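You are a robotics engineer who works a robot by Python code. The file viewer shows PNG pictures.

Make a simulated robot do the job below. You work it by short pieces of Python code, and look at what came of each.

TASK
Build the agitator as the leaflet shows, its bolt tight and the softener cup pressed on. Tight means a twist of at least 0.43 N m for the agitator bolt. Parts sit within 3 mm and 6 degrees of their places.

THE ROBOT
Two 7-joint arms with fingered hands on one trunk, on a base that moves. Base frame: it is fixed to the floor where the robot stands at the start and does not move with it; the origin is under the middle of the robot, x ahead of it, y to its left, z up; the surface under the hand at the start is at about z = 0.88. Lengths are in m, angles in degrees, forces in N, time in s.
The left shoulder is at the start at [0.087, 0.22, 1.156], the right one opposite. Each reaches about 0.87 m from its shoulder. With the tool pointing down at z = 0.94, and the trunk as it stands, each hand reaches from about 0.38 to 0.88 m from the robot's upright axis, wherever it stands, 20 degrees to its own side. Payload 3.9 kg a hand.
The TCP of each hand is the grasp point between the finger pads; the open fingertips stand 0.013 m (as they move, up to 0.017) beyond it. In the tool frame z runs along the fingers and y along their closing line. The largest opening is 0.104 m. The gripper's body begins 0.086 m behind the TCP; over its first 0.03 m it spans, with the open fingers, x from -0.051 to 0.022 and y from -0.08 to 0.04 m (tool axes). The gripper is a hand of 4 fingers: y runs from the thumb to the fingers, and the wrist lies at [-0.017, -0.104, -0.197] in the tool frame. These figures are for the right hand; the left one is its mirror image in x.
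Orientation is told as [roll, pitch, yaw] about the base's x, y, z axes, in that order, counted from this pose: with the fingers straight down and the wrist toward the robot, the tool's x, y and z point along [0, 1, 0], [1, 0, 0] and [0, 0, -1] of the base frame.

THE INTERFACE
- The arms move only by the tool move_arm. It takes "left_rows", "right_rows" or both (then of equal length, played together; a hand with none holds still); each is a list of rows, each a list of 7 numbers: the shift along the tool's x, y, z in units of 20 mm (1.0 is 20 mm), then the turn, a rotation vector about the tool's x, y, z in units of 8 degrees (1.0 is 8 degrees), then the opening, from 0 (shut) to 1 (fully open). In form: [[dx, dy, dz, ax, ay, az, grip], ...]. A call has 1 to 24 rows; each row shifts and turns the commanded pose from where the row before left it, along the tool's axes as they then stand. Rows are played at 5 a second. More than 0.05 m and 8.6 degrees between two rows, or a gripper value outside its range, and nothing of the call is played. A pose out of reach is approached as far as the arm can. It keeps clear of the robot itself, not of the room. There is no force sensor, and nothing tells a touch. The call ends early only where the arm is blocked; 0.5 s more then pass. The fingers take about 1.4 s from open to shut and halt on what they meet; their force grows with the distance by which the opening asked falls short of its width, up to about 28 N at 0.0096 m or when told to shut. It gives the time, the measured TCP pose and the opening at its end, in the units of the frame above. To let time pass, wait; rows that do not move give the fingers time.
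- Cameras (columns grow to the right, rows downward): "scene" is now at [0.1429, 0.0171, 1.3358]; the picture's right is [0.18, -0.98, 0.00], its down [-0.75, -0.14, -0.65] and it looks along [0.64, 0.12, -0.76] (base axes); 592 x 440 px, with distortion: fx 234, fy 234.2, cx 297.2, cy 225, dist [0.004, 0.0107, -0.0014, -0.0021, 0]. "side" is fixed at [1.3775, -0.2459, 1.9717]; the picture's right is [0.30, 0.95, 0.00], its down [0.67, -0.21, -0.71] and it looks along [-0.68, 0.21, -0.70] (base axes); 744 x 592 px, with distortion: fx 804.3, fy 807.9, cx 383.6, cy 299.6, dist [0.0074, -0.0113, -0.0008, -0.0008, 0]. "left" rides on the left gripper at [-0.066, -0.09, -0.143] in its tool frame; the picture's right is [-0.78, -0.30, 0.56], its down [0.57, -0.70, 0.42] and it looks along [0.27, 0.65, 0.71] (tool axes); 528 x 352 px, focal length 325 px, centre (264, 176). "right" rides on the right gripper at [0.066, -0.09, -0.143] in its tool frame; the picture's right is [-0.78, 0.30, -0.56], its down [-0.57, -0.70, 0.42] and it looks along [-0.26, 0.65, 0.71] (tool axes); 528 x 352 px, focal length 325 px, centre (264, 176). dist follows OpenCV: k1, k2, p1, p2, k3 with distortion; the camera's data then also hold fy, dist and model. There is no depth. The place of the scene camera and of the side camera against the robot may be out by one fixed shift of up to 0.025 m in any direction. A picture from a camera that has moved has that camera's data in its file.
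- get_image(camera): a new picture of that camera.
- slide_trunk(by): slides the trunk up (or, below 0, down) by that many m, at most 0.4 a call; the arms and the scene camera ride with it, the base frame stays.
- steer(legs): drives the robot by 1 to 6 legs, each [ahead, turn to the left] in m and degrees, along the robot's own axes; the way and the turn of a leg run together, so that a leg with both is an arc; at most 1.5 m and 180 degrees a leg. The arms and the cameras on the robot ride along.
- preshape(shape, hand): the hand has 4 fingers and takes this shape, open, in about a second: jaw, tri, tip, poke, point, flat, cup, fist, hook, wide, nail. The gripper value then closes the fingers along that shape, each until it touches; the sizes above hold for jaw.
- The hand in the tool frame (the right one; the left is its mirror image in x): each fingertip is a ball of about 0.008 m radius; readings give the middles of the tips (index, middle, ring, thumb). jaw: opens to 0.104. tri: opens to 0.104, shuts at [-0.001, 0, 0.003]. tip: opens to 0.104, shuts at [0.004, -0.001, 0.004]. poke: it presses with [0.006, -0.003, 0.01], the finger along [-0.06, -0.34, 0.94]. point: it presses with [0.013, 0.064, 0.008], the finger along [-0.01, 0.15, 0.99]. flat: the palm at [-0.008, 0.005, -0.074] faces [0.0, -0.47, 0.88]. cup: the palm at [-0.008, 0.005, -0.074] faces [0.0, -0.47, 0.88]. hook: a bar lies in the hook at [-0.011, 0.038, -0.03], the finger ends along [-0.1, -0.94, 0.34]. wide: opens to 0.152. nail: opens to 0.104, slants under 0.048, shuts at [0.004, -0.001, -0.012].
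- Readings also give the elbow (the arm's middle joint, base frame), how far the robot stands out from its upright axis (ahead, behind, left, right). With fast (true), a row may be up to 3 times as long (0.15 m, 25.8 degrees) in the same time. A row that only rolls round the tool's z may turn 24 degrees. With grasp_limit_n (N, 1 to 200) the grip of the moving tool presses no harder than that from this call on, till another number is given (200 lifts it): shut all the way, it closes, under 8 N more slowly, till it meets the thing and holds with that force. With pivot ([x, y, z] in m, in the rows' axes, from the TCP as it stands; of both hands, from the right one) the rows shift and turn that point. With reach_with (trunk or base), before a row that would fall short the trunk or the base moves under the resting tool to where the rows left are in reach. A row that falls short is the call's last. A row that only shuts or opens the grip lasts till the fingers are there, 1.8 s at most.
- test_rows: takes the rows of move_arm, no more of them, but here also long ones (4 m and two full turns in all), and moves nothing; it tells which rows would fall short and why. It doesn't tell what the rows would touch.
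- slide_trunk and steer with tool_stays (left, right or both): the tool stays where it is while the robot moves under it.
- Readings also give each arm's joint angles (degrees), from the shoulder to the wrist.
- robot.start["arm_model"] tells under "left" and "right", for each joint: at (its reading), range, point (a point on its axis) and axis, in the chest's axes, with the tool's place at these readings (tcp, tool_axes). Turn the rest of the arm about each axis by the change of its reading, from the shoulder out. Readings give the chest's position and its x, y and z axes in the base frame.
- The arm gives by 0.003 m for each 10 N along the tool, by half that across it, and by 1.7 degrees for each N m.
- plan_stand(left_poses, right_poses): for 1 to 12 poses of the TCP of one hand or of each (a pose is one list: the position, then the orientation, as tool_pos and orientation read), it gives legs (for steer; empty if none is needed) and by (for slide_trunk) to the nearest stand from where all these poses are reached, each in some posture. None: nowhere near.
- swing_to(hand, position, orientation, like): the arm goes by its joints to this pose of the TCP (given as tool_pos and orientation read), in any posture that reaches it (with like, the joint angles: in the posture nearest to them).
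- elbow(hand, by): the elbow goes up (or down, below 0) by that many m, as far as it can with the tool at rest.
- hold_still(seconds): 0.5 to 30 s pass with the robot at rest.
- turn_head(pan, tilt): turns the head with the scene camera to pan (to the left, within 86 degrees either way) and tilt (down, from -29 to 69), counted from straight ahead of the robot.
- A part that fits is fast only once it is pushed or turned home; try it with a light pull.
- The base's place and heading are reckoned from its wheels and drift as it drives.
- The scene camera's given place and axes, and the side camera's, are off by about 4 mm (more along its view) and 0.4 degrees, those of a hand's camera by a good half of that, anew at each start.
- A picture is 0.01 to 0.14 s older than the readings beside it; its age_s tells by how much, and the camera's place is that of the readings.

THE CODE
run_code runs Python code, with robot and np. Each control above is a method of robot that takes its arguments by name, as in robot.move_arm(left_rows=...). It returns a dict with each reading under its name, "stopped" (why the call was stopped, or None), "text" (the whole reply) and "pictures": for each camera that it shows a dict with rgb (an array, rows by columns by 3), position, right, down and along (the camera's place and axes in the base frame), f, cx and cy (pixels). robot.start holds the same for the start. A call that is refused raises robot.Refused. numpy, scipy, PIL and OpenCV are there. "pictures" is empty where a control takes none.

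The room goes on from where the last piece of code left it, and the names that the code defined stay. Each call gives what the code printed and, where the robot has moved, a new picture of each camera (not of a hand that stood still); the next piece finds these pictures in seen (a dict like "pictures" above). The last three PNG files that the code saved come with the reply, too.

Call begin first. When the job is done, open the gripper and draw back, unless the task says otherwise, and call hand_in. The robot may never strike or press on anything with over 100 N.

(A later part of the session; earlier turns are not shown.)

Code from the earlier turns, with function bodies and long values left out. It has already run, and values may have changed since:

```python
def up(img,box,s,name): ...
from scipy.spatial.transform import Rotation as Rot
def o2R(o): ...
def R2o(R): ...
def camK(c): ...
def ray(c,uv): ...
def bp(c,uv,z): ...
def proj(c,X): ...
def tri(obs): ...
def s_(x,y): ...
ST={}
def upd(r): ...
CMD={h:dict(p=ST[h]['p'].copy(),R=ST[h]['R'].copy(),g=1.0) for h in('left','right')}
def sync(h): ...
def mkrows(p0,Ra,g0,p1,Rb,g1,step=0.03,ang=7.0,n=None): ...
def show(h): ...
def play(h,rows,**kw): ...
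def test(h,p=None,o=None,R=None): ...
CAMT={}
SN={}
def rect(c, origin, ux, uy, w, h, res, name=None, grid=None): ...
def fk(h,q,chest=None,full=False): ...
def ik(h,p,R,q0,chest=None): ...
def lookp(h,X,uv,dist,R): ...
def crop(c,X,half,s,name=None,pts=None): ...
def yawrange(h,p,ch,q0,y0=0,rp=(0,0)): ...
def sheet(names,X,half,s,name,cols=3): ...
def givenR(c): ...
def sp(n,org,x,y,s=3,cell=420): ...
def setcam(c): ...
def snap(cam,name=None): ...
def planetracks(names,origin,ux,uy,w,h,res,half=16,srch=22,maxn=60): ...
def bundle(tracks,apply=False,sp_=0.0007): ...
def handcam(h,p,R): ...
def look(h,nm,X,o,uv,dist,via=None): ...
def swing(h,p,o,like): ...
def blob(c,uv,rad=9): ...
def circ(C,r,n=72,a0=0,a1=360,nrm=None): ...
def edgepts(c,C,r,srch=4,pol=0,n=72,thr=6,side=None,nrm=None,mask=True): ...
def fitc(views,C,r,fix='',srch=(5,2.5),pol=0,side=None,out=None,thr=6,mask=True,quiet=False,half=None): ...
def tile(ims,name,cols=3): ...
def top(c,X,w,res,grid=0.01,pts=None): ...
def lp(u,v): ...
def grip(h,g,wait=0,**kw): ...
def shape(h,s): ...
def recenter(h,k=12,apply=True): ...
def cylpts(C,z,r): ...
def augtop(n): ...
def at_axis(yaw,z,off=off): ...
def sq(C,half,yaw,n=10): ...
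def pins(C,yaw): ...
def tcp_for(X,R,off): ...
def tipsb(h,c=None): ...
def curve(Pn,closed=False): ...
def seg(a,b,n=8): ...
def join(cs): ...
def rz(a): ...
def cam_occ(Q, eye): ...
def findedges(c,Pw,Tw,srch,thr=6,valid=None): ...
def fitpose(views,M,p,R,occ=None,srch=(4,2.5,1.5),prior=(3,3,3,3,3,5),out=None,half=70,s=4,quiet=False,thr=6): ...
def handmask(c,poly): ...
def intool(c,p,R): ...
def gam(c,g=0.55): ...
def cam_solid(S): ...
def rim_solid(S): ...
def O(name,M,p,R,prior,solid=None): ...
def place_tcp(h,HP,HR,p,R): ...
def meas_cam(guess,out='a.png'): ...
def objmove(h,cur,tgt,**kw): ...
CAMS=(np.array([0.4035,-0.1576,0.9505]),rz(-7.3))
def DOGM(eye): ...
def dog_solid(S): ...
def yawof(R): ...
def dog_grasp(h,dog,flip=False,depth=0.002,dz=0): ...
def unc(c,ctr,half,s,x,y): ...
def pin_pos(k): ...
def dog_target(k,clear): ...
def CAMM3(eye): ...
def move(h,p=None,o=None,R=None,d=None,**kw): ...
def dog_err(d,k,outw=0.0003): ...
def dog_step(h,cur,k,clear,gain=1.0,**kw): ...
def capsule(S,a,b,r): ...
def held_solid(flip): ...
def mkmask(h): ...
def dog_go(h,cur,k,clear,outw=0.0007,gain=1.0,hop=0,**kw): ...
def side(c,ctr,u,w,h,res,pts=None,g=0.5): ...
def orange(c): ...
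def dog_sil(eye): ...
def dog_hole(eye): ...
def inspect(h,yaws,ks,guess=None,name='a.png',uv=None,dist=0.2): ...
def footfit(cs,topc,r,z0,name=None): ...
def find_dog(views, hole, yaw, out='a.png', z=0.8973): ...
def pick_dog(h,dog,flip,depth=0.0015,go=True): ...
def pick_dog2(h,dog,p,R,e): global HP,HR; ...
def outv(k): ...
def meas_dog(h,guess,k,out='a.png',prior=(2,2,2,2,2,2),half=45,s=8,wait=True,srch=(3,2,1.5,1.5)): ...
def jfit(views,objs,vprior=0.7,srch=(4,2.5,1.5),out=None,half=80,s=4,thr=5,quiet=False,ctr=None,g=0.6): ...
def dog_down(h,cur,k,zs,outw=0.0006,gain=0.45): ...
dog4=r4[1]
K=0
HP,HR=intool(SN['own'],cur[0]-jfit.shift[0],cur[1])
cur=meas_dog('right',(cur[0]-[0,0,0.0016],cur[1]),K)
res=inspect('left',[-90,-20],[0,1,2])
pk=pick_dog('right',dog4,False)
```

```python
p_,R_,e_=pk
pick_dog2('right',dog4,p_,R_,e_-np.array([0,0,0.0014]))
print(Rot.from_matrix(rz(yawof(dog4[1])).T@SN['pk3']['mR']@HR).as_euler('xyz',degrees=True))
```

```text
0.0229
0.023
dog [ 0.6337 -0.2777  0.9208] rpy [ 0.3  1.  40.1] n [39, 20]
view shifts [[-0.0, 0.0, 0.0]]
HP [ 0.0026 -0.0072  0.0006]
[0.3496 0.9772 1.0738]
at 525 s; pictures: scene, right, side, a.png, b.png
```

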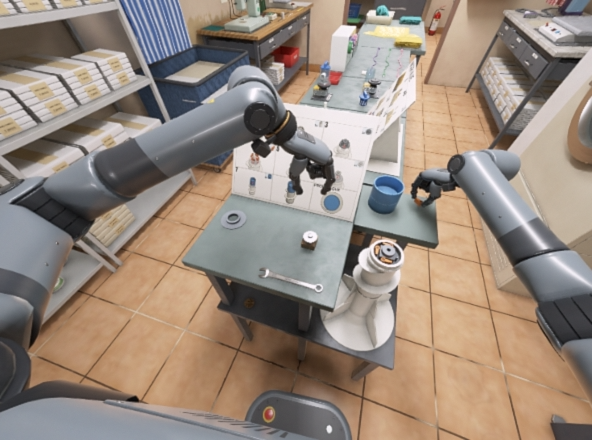

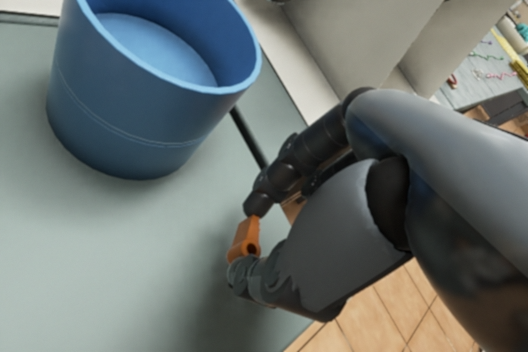

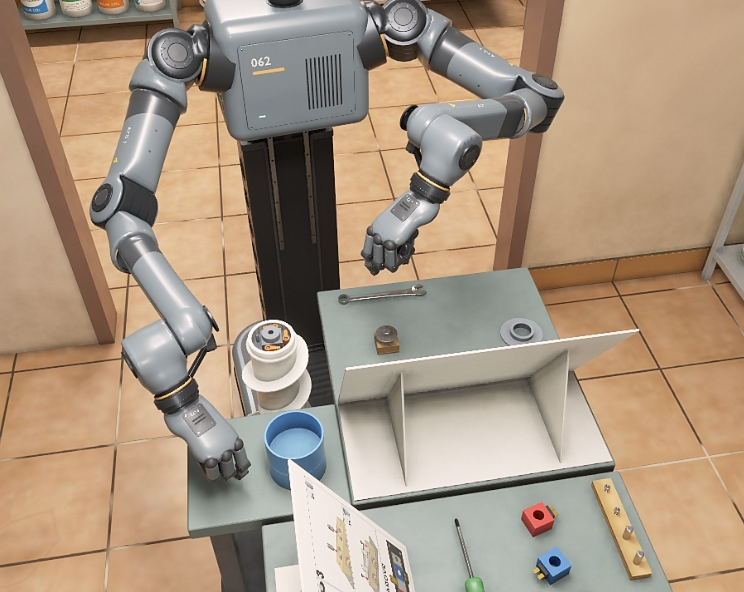

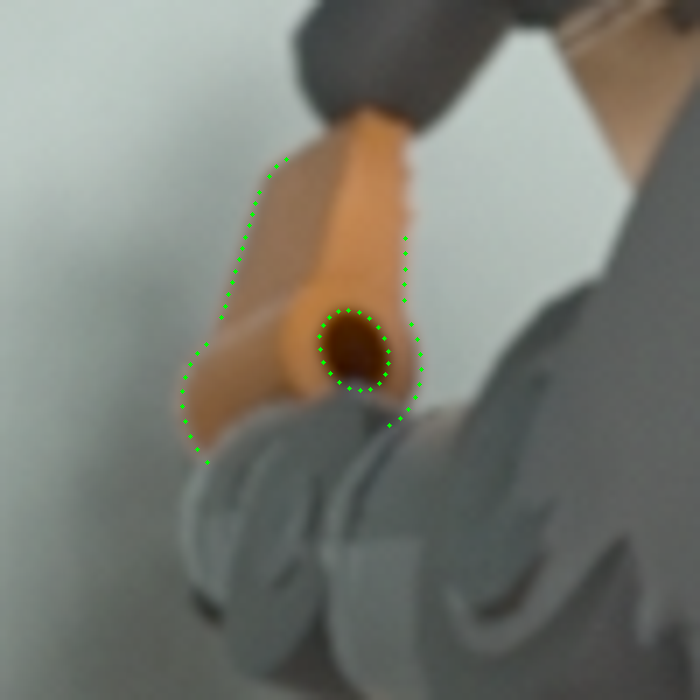

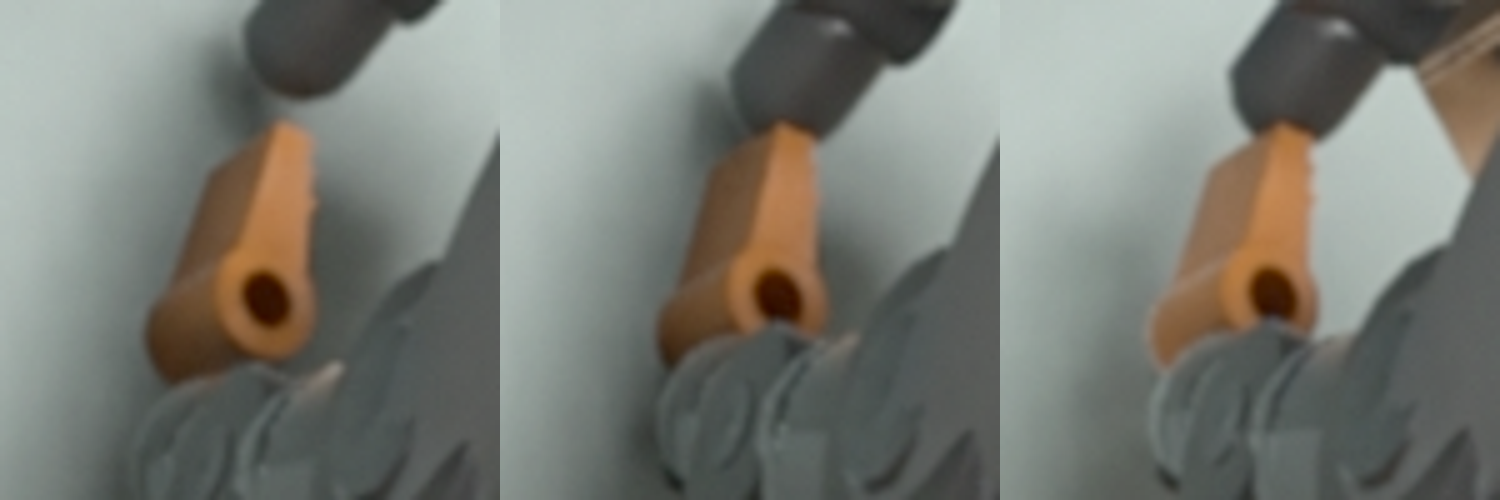

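```python
K=3
move('right',d=[-0.015,-0.01,0.09],step=0.02)
tp,tR=place_tcp('right',HP,HR,*dog_target(K,0.03));print(tp,R2o(tR))
print(test('right',tp+[0,0,0.03],R=tR)[:200])
move('right',tp+[0,0,0.03],R=tR,step=0.02,ang=5)
move('right',tp,R=tR,step=0.01)
print(ST['right']['q'])
for yaw in (-80,-90,-100,-110,-120):
  for uv in ((440,130),(440,200)):
    R=o2R([0,-10,yaw]);p=lookp('left',pin_pos(K)+[0,0,0.008],uv,0.25,R);cp=p+R@CAMT['left']['p'];v=cp-pin_pos(K)
    print(yaw,uv,p,'az',np.degrees(np.arctan2(v[1],v[0])).round(),'el',np.degrees(np.arcsin(v[2]/np.linalg.norm(v))).round(),test('left',p,R=R)[:40].replace('\n',' '))
```

```text
[ 0.3984 -0.186   0.9855] [ -0.0905  -2.7578 -22.8207]
every row is in reach
right fingertips at the last pose, as now bent (base frame): [[0.418, -0.186, 1.012], [0.389, -0.194, 1.069], [0.378, -0.211, 1.076], [0.379, -0.178, 1.011]]
[16.3, 40.6, -35.7, 131.5, 6.0, -102.0, 70.8]
-80 (440, 130) [ 0.4961 -0.1098  1.0032] az 83.0 el 48.0 every row is in reach left fingertips at
-80 (440, 200) [ 0.4747 -0.1422  1.0297] az 90.0 el 58.0 every row is in reach left fingertips at
-90 (440, 130) [ 0.5069 -0.1289  1.0032] az 73.0 el 48.0 every row is in reach left fingertips at
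-90 (440, 200) [ 0.4802 -0.157   1.0297] az 80.0 el 58.0 every row is in reach left fingertips at
-100 (440, 130) [ 0.5142 -0.1495  1.0032] az 63.0 el 48.0 every row is in reach left fingertips at
-100 (440, 200) [ 0.483  -0.1726  1.0297] az 70.0 el 58.0 every row is in reach left fingertips at
-110 (440, 130) [ 0.5178 -0.171   1.0032] az 53.0 el 48.0 left hand would fall short: row 12 (row 
-110 (440, 200) [ 0.483  -0.1884  1.0297] az 60.0 el 58.0 every row is in reach left fingertips at
-120 (440, 130) [ 0.5176 -0.1929  1.0032] az 43.0 el 48.0 left hand would fall short: row 11, 12 (
-120 (440, 200) [ 0.4804 -0.2039  1.0297] az 50.0 el 58.0 left hand would fall short: row 12 (row
at 531 s; pictures: scene, right, side
```

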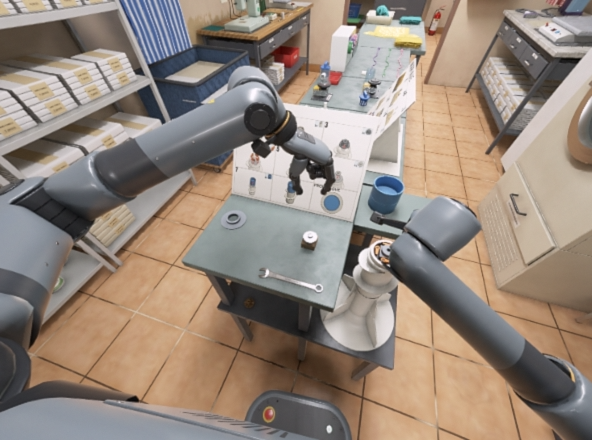

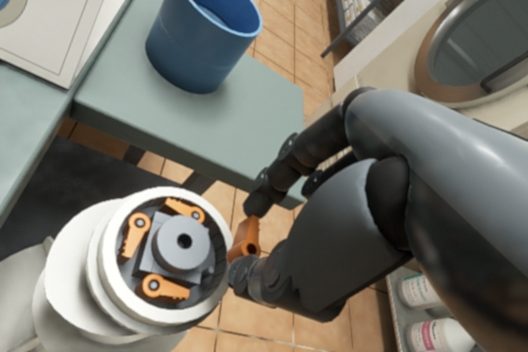

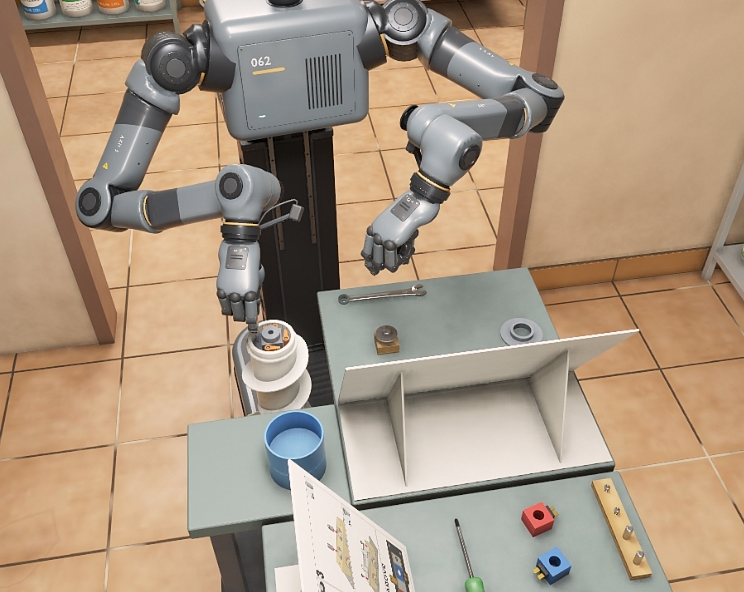

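```python
print([j['range'] for j in robot.start['arm_model']['right']['joints']] if 'joints' in robot.start['arm_model']['right'] else robot.start['arm_model']['right'])
R=o2R([0,-10,-100]);p=lookp('left',pin_pos(K)+[0,0,0.008],(440,130),0.25,R)
move('left',p+[-0.005,0.06,0.04],R=R);move('left',p,R=R,step=0.012)
print(ST['left']['q'])
cur=meas_dog('right',dog_target(K,0.03),K,half=70,s=6,srch=(5,3,2,1.5))
```

```text
{'at': [80.42, 63.21, -38.36, 91.85, -109.16, 95.65, -139.89], 'range': [[-66.0, 170.0], [-23.0, 147.0], [-147.0, 147.0], [2.0, 144.0], [-164.0, 164.0], [-115.0, 115.0], [-172.0, 172.0]], 'point': [[0.0698, -0.1536, 0.0001], [0.09, -0.218, 0.0164], [0.1494, -0.2806, 0.0253], [0.305, -0.4083, 0.0621], [0.3858, -0.3593, 0.1243], [0.4811, -0.1636, 0.2248], [0.5142, -0.1635, 0.1809]], 'axis': [[-0.0001, -0.9554, 0.2955], [-0.1662, -0.2914, -0.9421], [0.6846, -0.7217, 0.1024], [-0.4533, -0.3115, 0.8351], [0.5484, 0.6412, 0.5368], [-0.515, 0.7647, -0.3873], [0.6017, 0.0007, -0.7987]], 'slides': [False, False, False, False, False, False, False], 'tcp': [0.5855, -0.1466, 0.0283], 'tool_axes': [[-0.0005, 1.0, 0.0005], [1.0, 0.0005, -0.0002], [-0.0002, 0.0005, -1.0]]}
[71.9, 9.9, -45.5, 52.3, 95.1, -71.3, -56.8]
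foot-pin (out,along,up) mm [ 0.2 -0.9 30.5] rpy [ 0.6 -0.  -0.4] shift [[-0.4, -0.6, -0.3], [0.9, -0.0, -0.3]] gap 0.023 hole px [251.1 248.9]
at 535 s; pictures: scene, left, side, a.png
```

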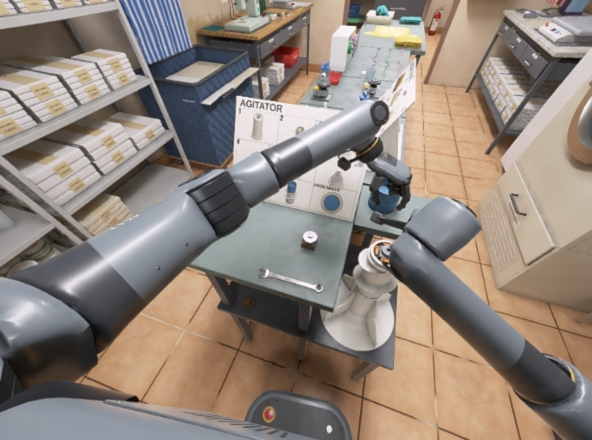

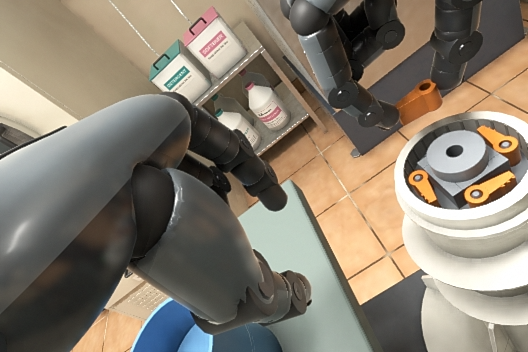

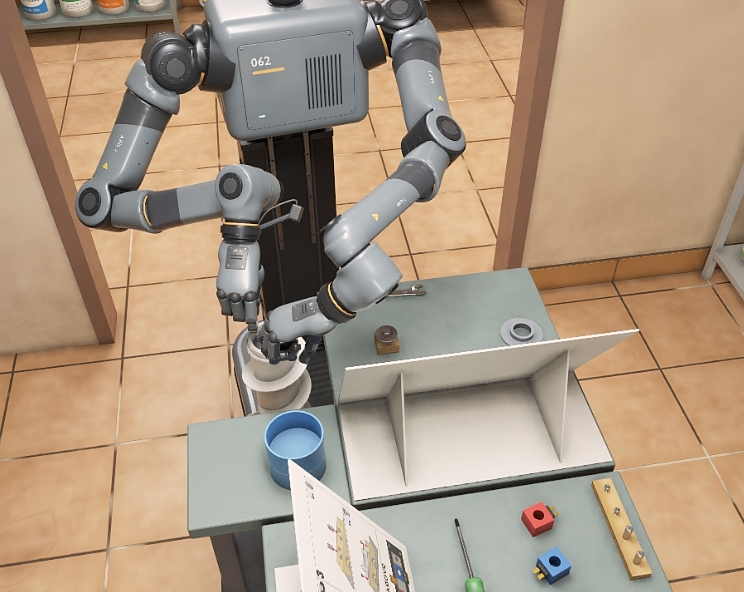

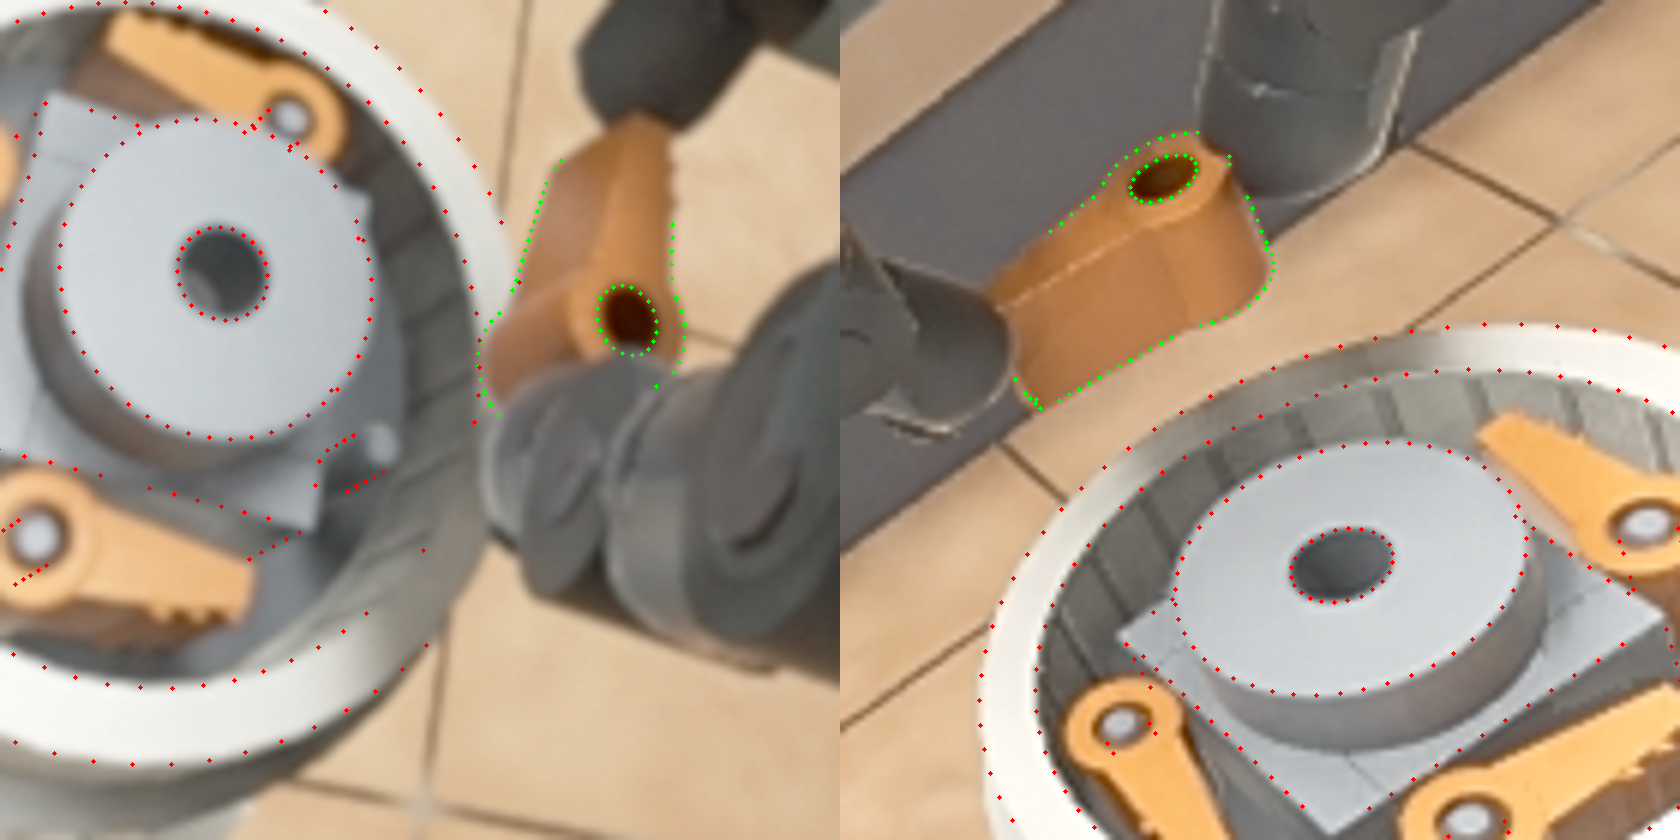

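```python
HP,HR=intool(SN['own'],cur[0]-jfit.shift[0],cur[1]);print(HP)
tg=dog_target(K,0.018);tg=(tg[0]+0.0008*outv(K),rz(2.0)@tg[1])
objmove('right',cur,tg,n=6)
cur=meas_dog('right',tg,K,half=60,s=7)
cur=dog_go('right',cur,K,0.009,outw=0.0008,gain=0.7)
cur=dog_go('right',cur,K,0.004,outw=0.0007,gain=0.6)
```

```text
[ 0.003  -0.008  -0.0005]
foot-pin (out,along,up) mm [ 1.5  0.5 17.4] rpy [ 1.1 -0.7  1.4] shift [[-0.4, -1.2, -0.2], [0.9, 0.0, -0.4]] gap 0.023 hole px [251.3 249.2]
foot-pin (out,along,up) mm [ 0.   0.3 10. ] rpy [ 1.3 -0.5  2.4] shift [[-0.1, -1.2, 0.4], [0.9, -0.1, -0.6]] gap 0.023 hole px [251.5 249.1]
foot-pin (out,along,up) mm [2.3 0.1 3.4] rpy [ 1.7 -0.6  2.5] shift [[-0.2, -1.9, 0.2], [0.9, 0.0, -0.5]] gap 0.023 hole px [251.4 249. ]
at 542 s; pictures: scene, right, side, a.png
```

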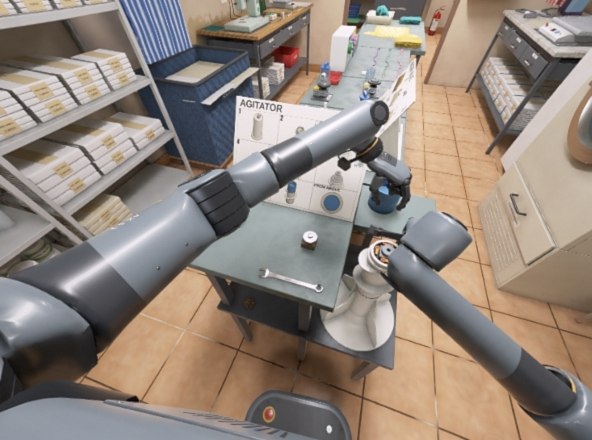

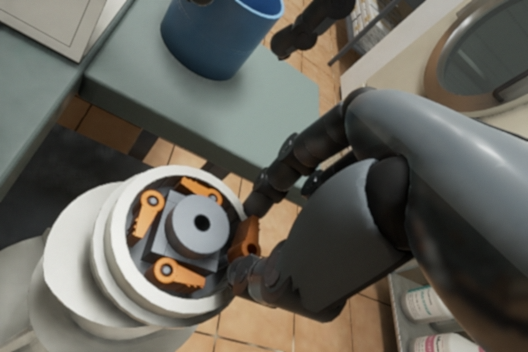

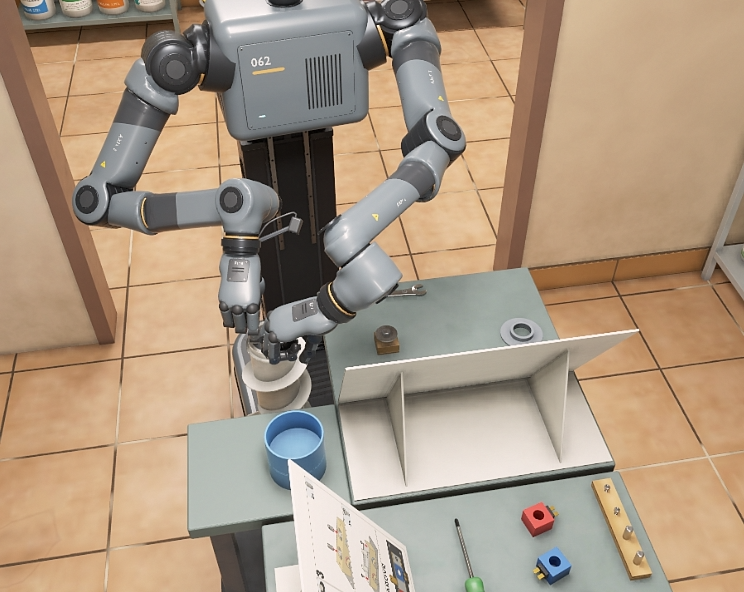

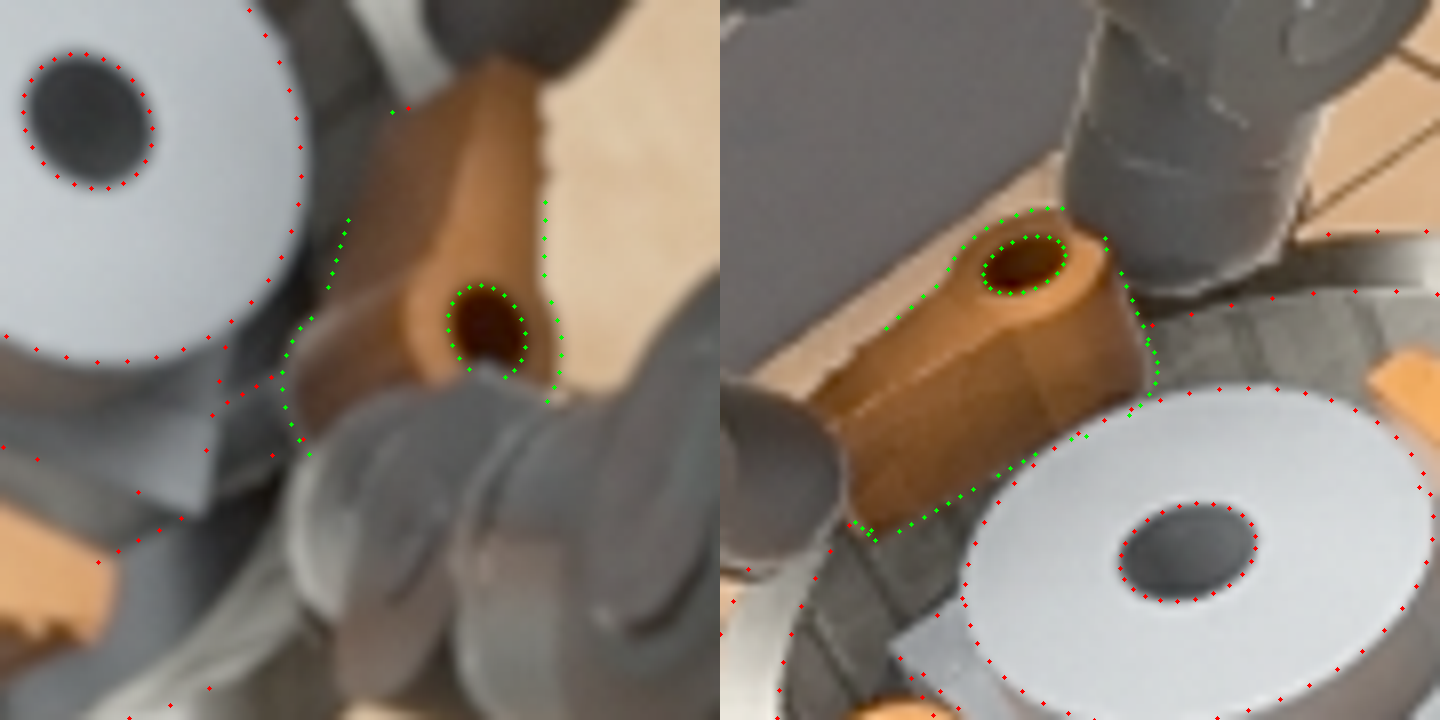

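```python
cur=meas_dog('right',cur,K,srch=(4,3,2,1.5,1.5))
print(ST['right']['q'],ST['right']['p'],CMD['right']['p'])
cur=dog_go('right',cur,K,0.0025,outw=0.0007,gain=0.6,srch=(4,3,2,1.5,1.5))
print(ST['right']['q'],ST['right']['p'],CMD['right']['p'])
```

```text
foot-pin (out,along,up) mm [2.4 0.2 3.4] rpy [ 1.2 -0.5  3.1] shift [[-0.2, -1.9, 0.4], [1.0, -0.1, -0.5]] gap 0.023 hole px [251.4 249.1]
[13.8, 41.8, -37.5, 129.6, 3.9, -96.5, 70.0] [ 0.3998 -0.1883  0.9591] [ 0.3992 -0.186   0.9583]
foot-pin (out,along,up) mm [ 1.3 -0.1  2.4] rpy [ 1.5 -0.3  4. ] shift [[-0.5, -1.5, -0.3], [1.0, 0.0, -0.3]] gap 0.0229 hole px [252.7 249.5]
[13.9, 41.5, -37.9, 129.4, 3.7, -96.4, 70.1] [ 0.3983 -0.1858  0.9568] [ 0.3992 -0.185   0.9574]
at 544 s; pictures: scene, side, a.png
```

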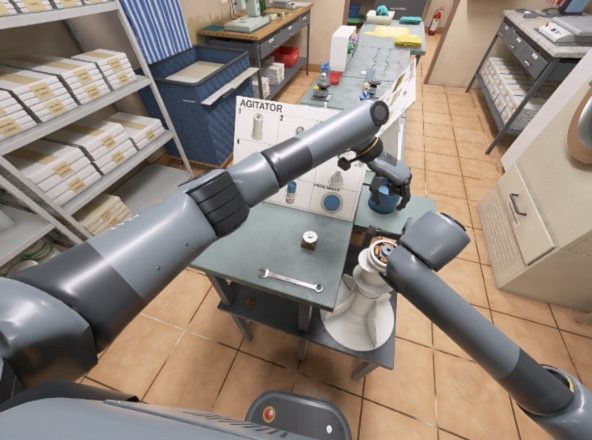

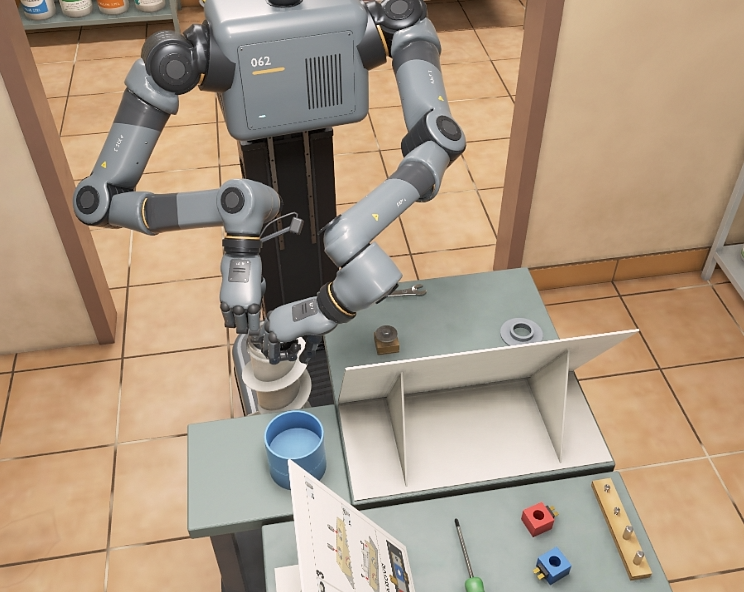

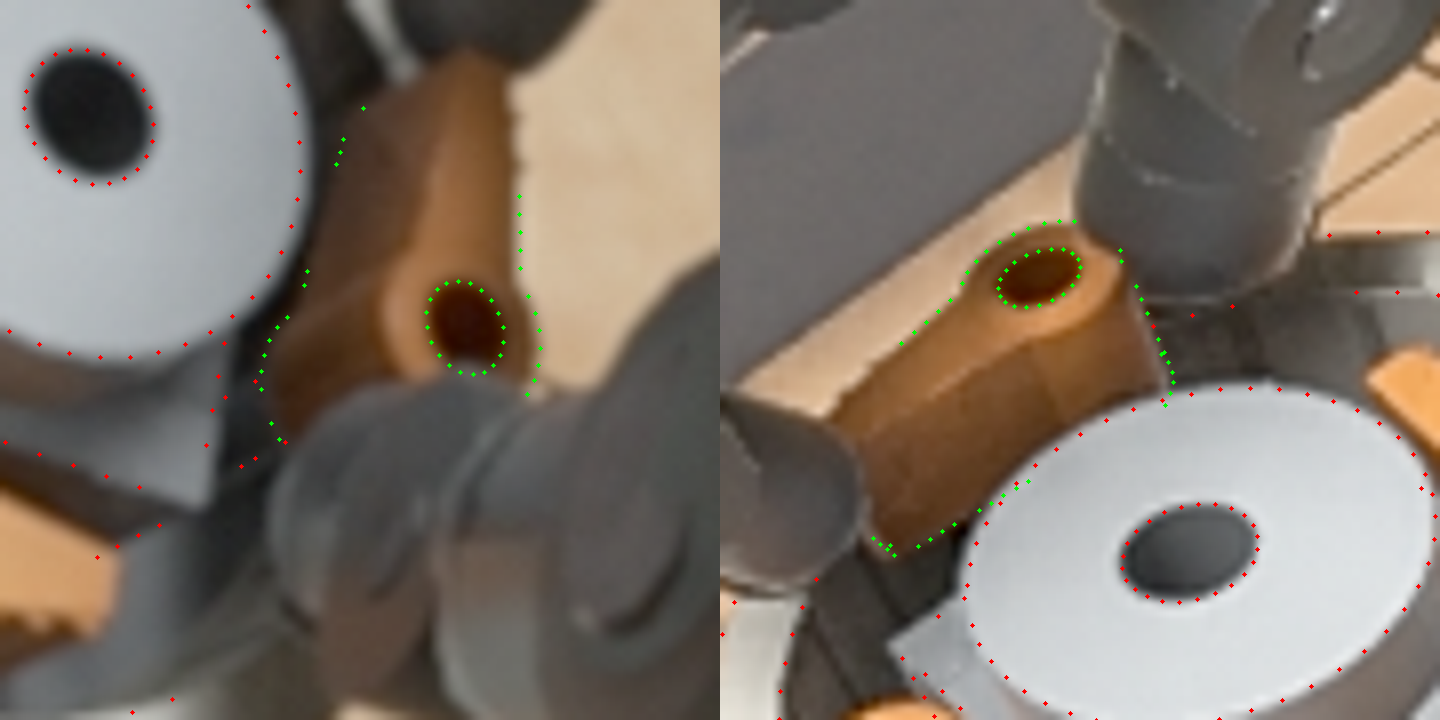

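```python
cur=dog_go('right',cur,K,0.001,outw=0.0007,gain=0.6,srch=(4,3,2,1.5,1.5))
print(ST['right']['q'],ST['right']['p'],CMD['right']['p'])
```

```text
foot-pin (out,along,up) mm [-1.  -0.8  2.2] rpy [ 2.6 -1.9  2.8] shift [[-0.2, -1.2, 0.5], [1.0, -0.0, -0.4]] gap 0.0252 hole px [251.5 250.6]
[14.0, 41.4, -38.1, 129.3, 3.5, -96.6, 70.2] [ 0.3994 -0.1852  0.9564] [ 0.3993 -0.1846  0.9559]
at 545 s; pictures: scene, side, a.png
```

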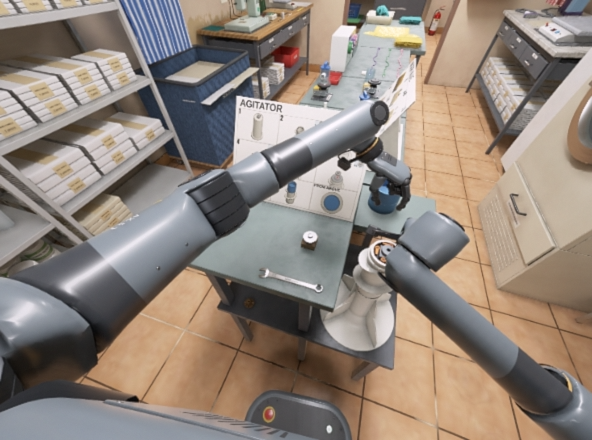

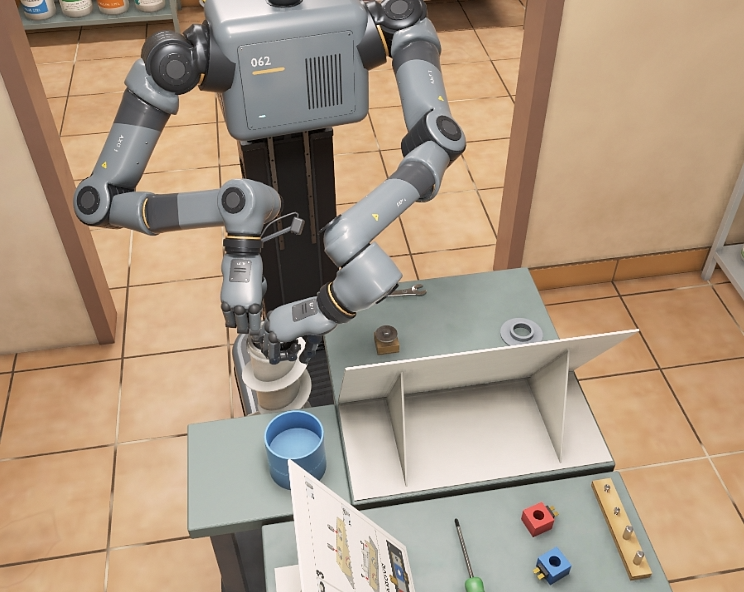

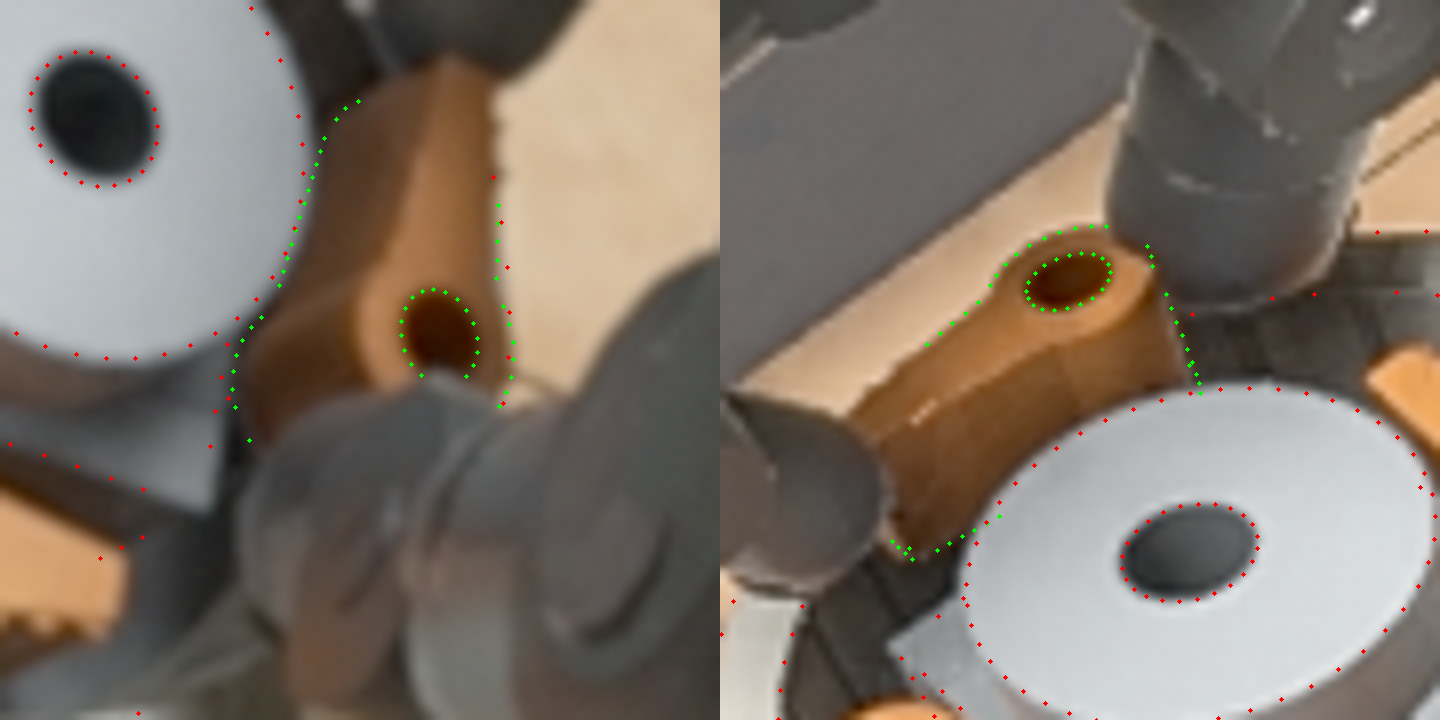

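```python
for i in range(2):
    cur=meas_dog('right',cur,K,srch=(4,3,2,1.5,1.5));print(ST['right']['tips'][[0,3]].round(4).tolist(),ST['right']['p'])
```

```text
foot-pin (out,along,up) mm [-1.1 -1.   2.2] rpy [ 2.3 -1.6  2.6] shift [[-0.2, -1.3, 0.0], [0.8, -0.1, -0.6]] gap 0.0252 hole px [251.5 250.6]
[[0.008, 0.0174, 0.0043], [-0.0003, -0.0219, 0.0031]] [ 0.3993 -0.1852  0.9563]
foot-pin (out,along,up) mm [-1.  -1.   2.1] rpy [ 2.1 -1.5  2.8] shift [[-0.2, -1.3, 0.1], [0.9, -0.1, -0.6]] gap 0.0252 hole px [251.5 250.5]
[[0.008, 0.0174, 0.0043], [-0.0003, -0.0219, 0.0031]] [ 0.3993 -0.1852  0.9563]
at 546 s; pictures: scene, side, a.png
```

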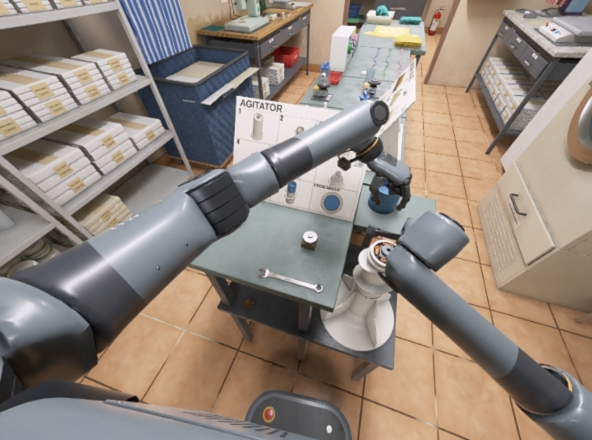

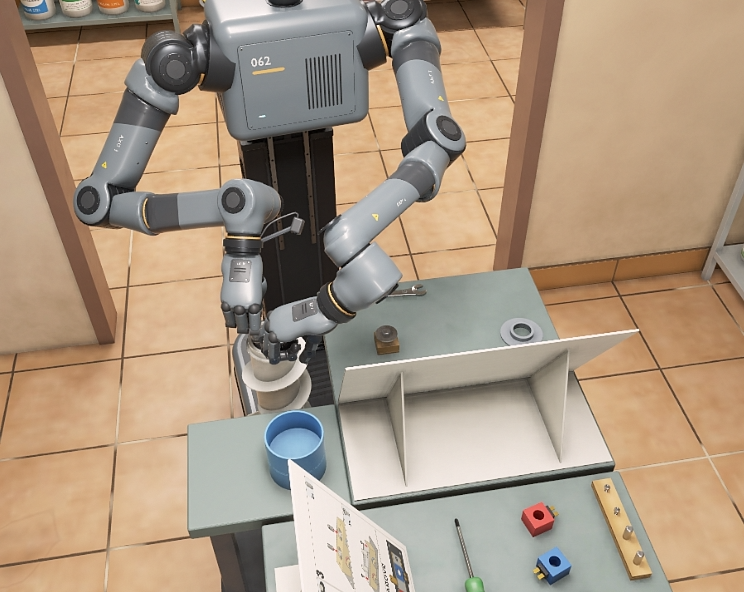

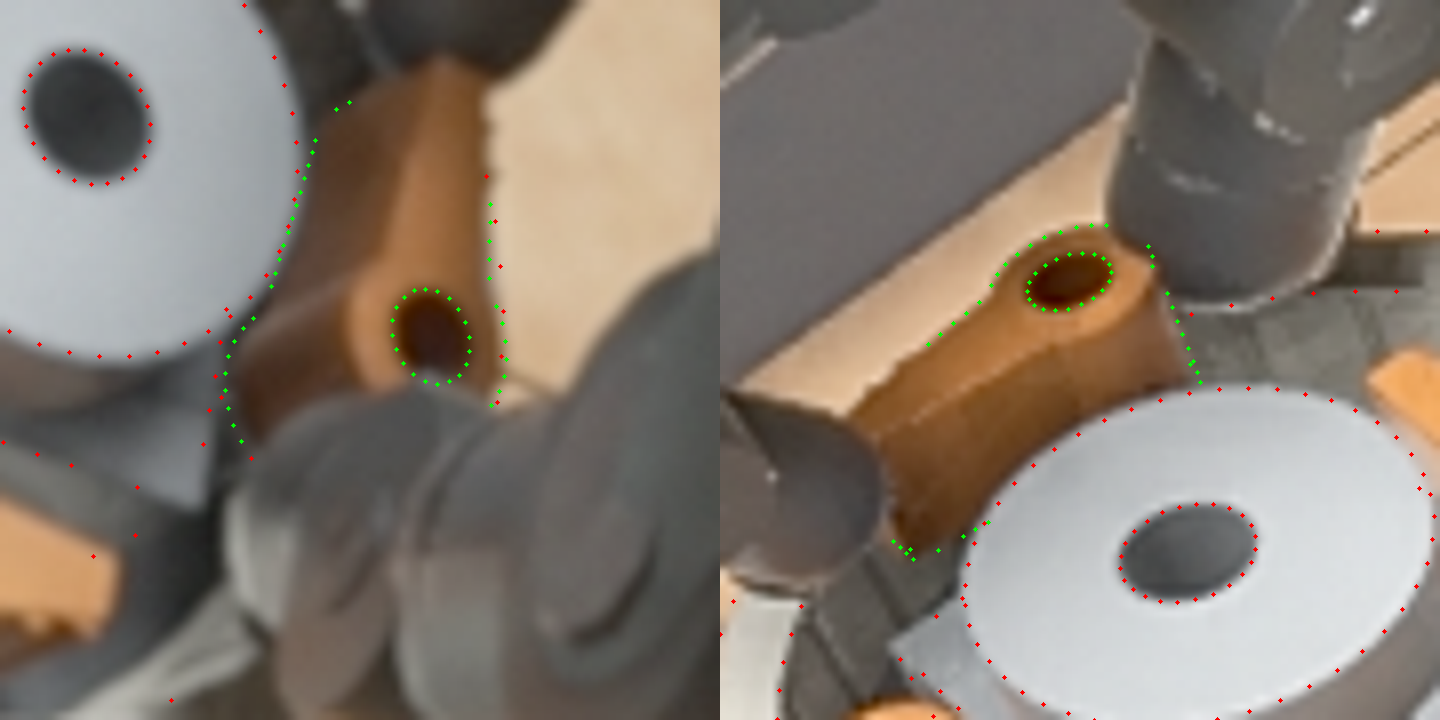

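```python
def dog_e(cur,k):
    return rz(yawof(CAMS[1])+90*k).T@dog_err(cur,k,0)*1000
def servo_dog(h,cur,k,nmax=8,zend=-0.4):
    for i in range(nmax):
        e=dog_e(cur,k)
        if e[2]<zend: break
        ok=(0.0<e[0]<1.4) and abs(e[1])<0.8
        if ok: z=max(e[2]-1.5,-0.9);g=0.15
        else: z=max(min(e[2],1.0),0.8) if e[2]>0.3 else 1.0;g=0.5
        cur=dog_go(h,cur,k,z/1000,outw=0.0007,gain=g,srch=(4,3,2,1.5,1.5),prior=(2,2,2,3,3,2))
        r=Rot.from_matrix(dog_target(k,0)[1].T@cur[1]).as_euler('xyz',degrees=True)
        if max(abs(r[0]),abs(r[1]))>5: print('tilt');break
    return cur
cur=servo_dog('right',cur,K,nmax=5)
```

```text
foot-pin (out,along,up) mm [-0.3 -0.2  0.9] rpy [ 3.7 -2.3  2.8] shift [[0.2, -0.9, 0.6], [1.0, -0.0, -0.4]] gap 0.025 hole px [251.4 250.7]
foot-pin (out,along,up) mm [-0.2  0.2  0.8] rpy [ 4.1 -2.1  2.7] shift [[0.2, -0.6, 0.6], [0.9, -0.1, -0.5]] gap 0.0248 hole px [251.6 250.1]
foot-pin (out,along,up) mm [1.3 0.5 0.7] rpy [ 2.2 -1.3  3.7] shift [[0.1, -1.3, 0.2], [0.9, -0.1, -0.5]] gap 0.0248 hole px [251.6 249.9]
foot-pin (out,along,up) mm [-0.   0.5 -0.5] rpy [ 4.1 -1.2  2. ] shift [[0.1, -1.0, 0.3], [1.0, -0.0, -0.4]] gap 0.0248 hole px [251.8 249.8]
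at 551 s; pictures: scene, side, a.png
```

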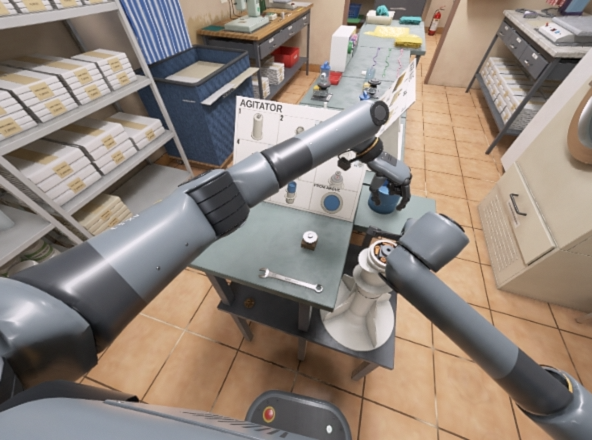

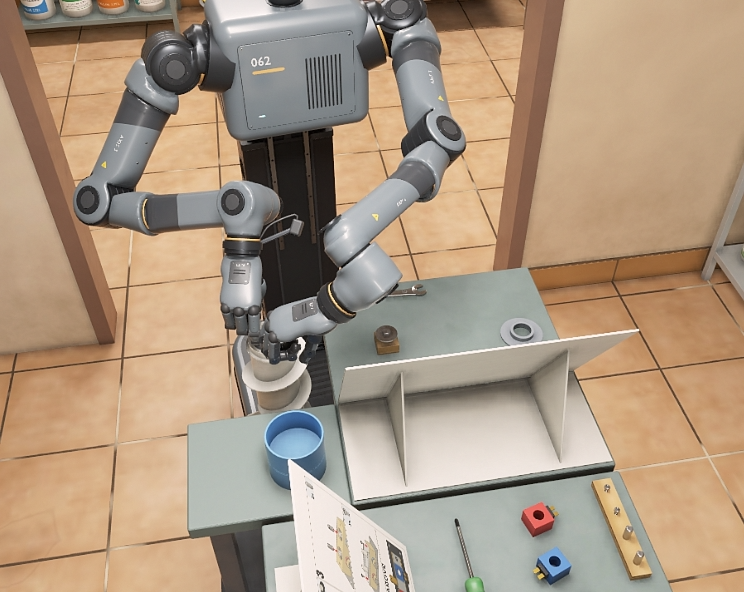

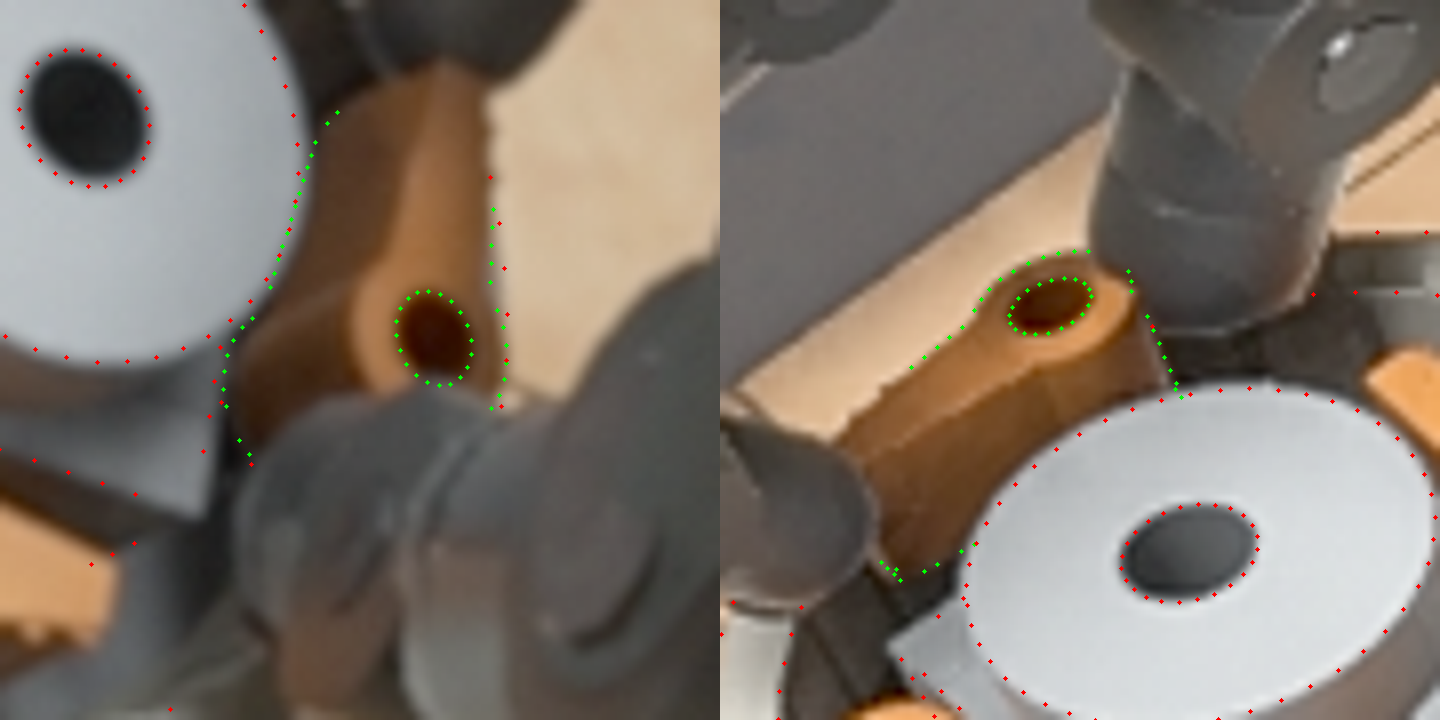

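```python
for z in (-0.0018,-0.003):
    ref=proj(jfit.cams[0],cur[0])
    cur=dog_go('right',cur,K,z,outw=0.0003,gain=0.2,prior=(2,2,2,1,1,2),srch=(4,3,2,1.5,1.5))
    if np.linalg.norm(proj(jfit.cams[0],cur[0])-ref)>1.5: print('shifted');break
```

```text
foot-pin (out,along,up) mm [ 1.  -0.6 -2. ] rpy [ 0.9 -0.2  1.7] shift [[-0.3, -0.7, -0.0], [1.0, 0.1, -0.5]] gap 0.0248 hole px [251.8 250. ]
foot-pin (out,along,up) mm [ 1.3 -0.5 -3.7] rpy [-0.3  0.3  0.4] shift [[0.2, -0.5, -0.2], [1.0, 0.4, -0.4]] gap 0.0248 hole px [251.8 250.1]
at 553 s; pictures: scene, right, side, a.png
```

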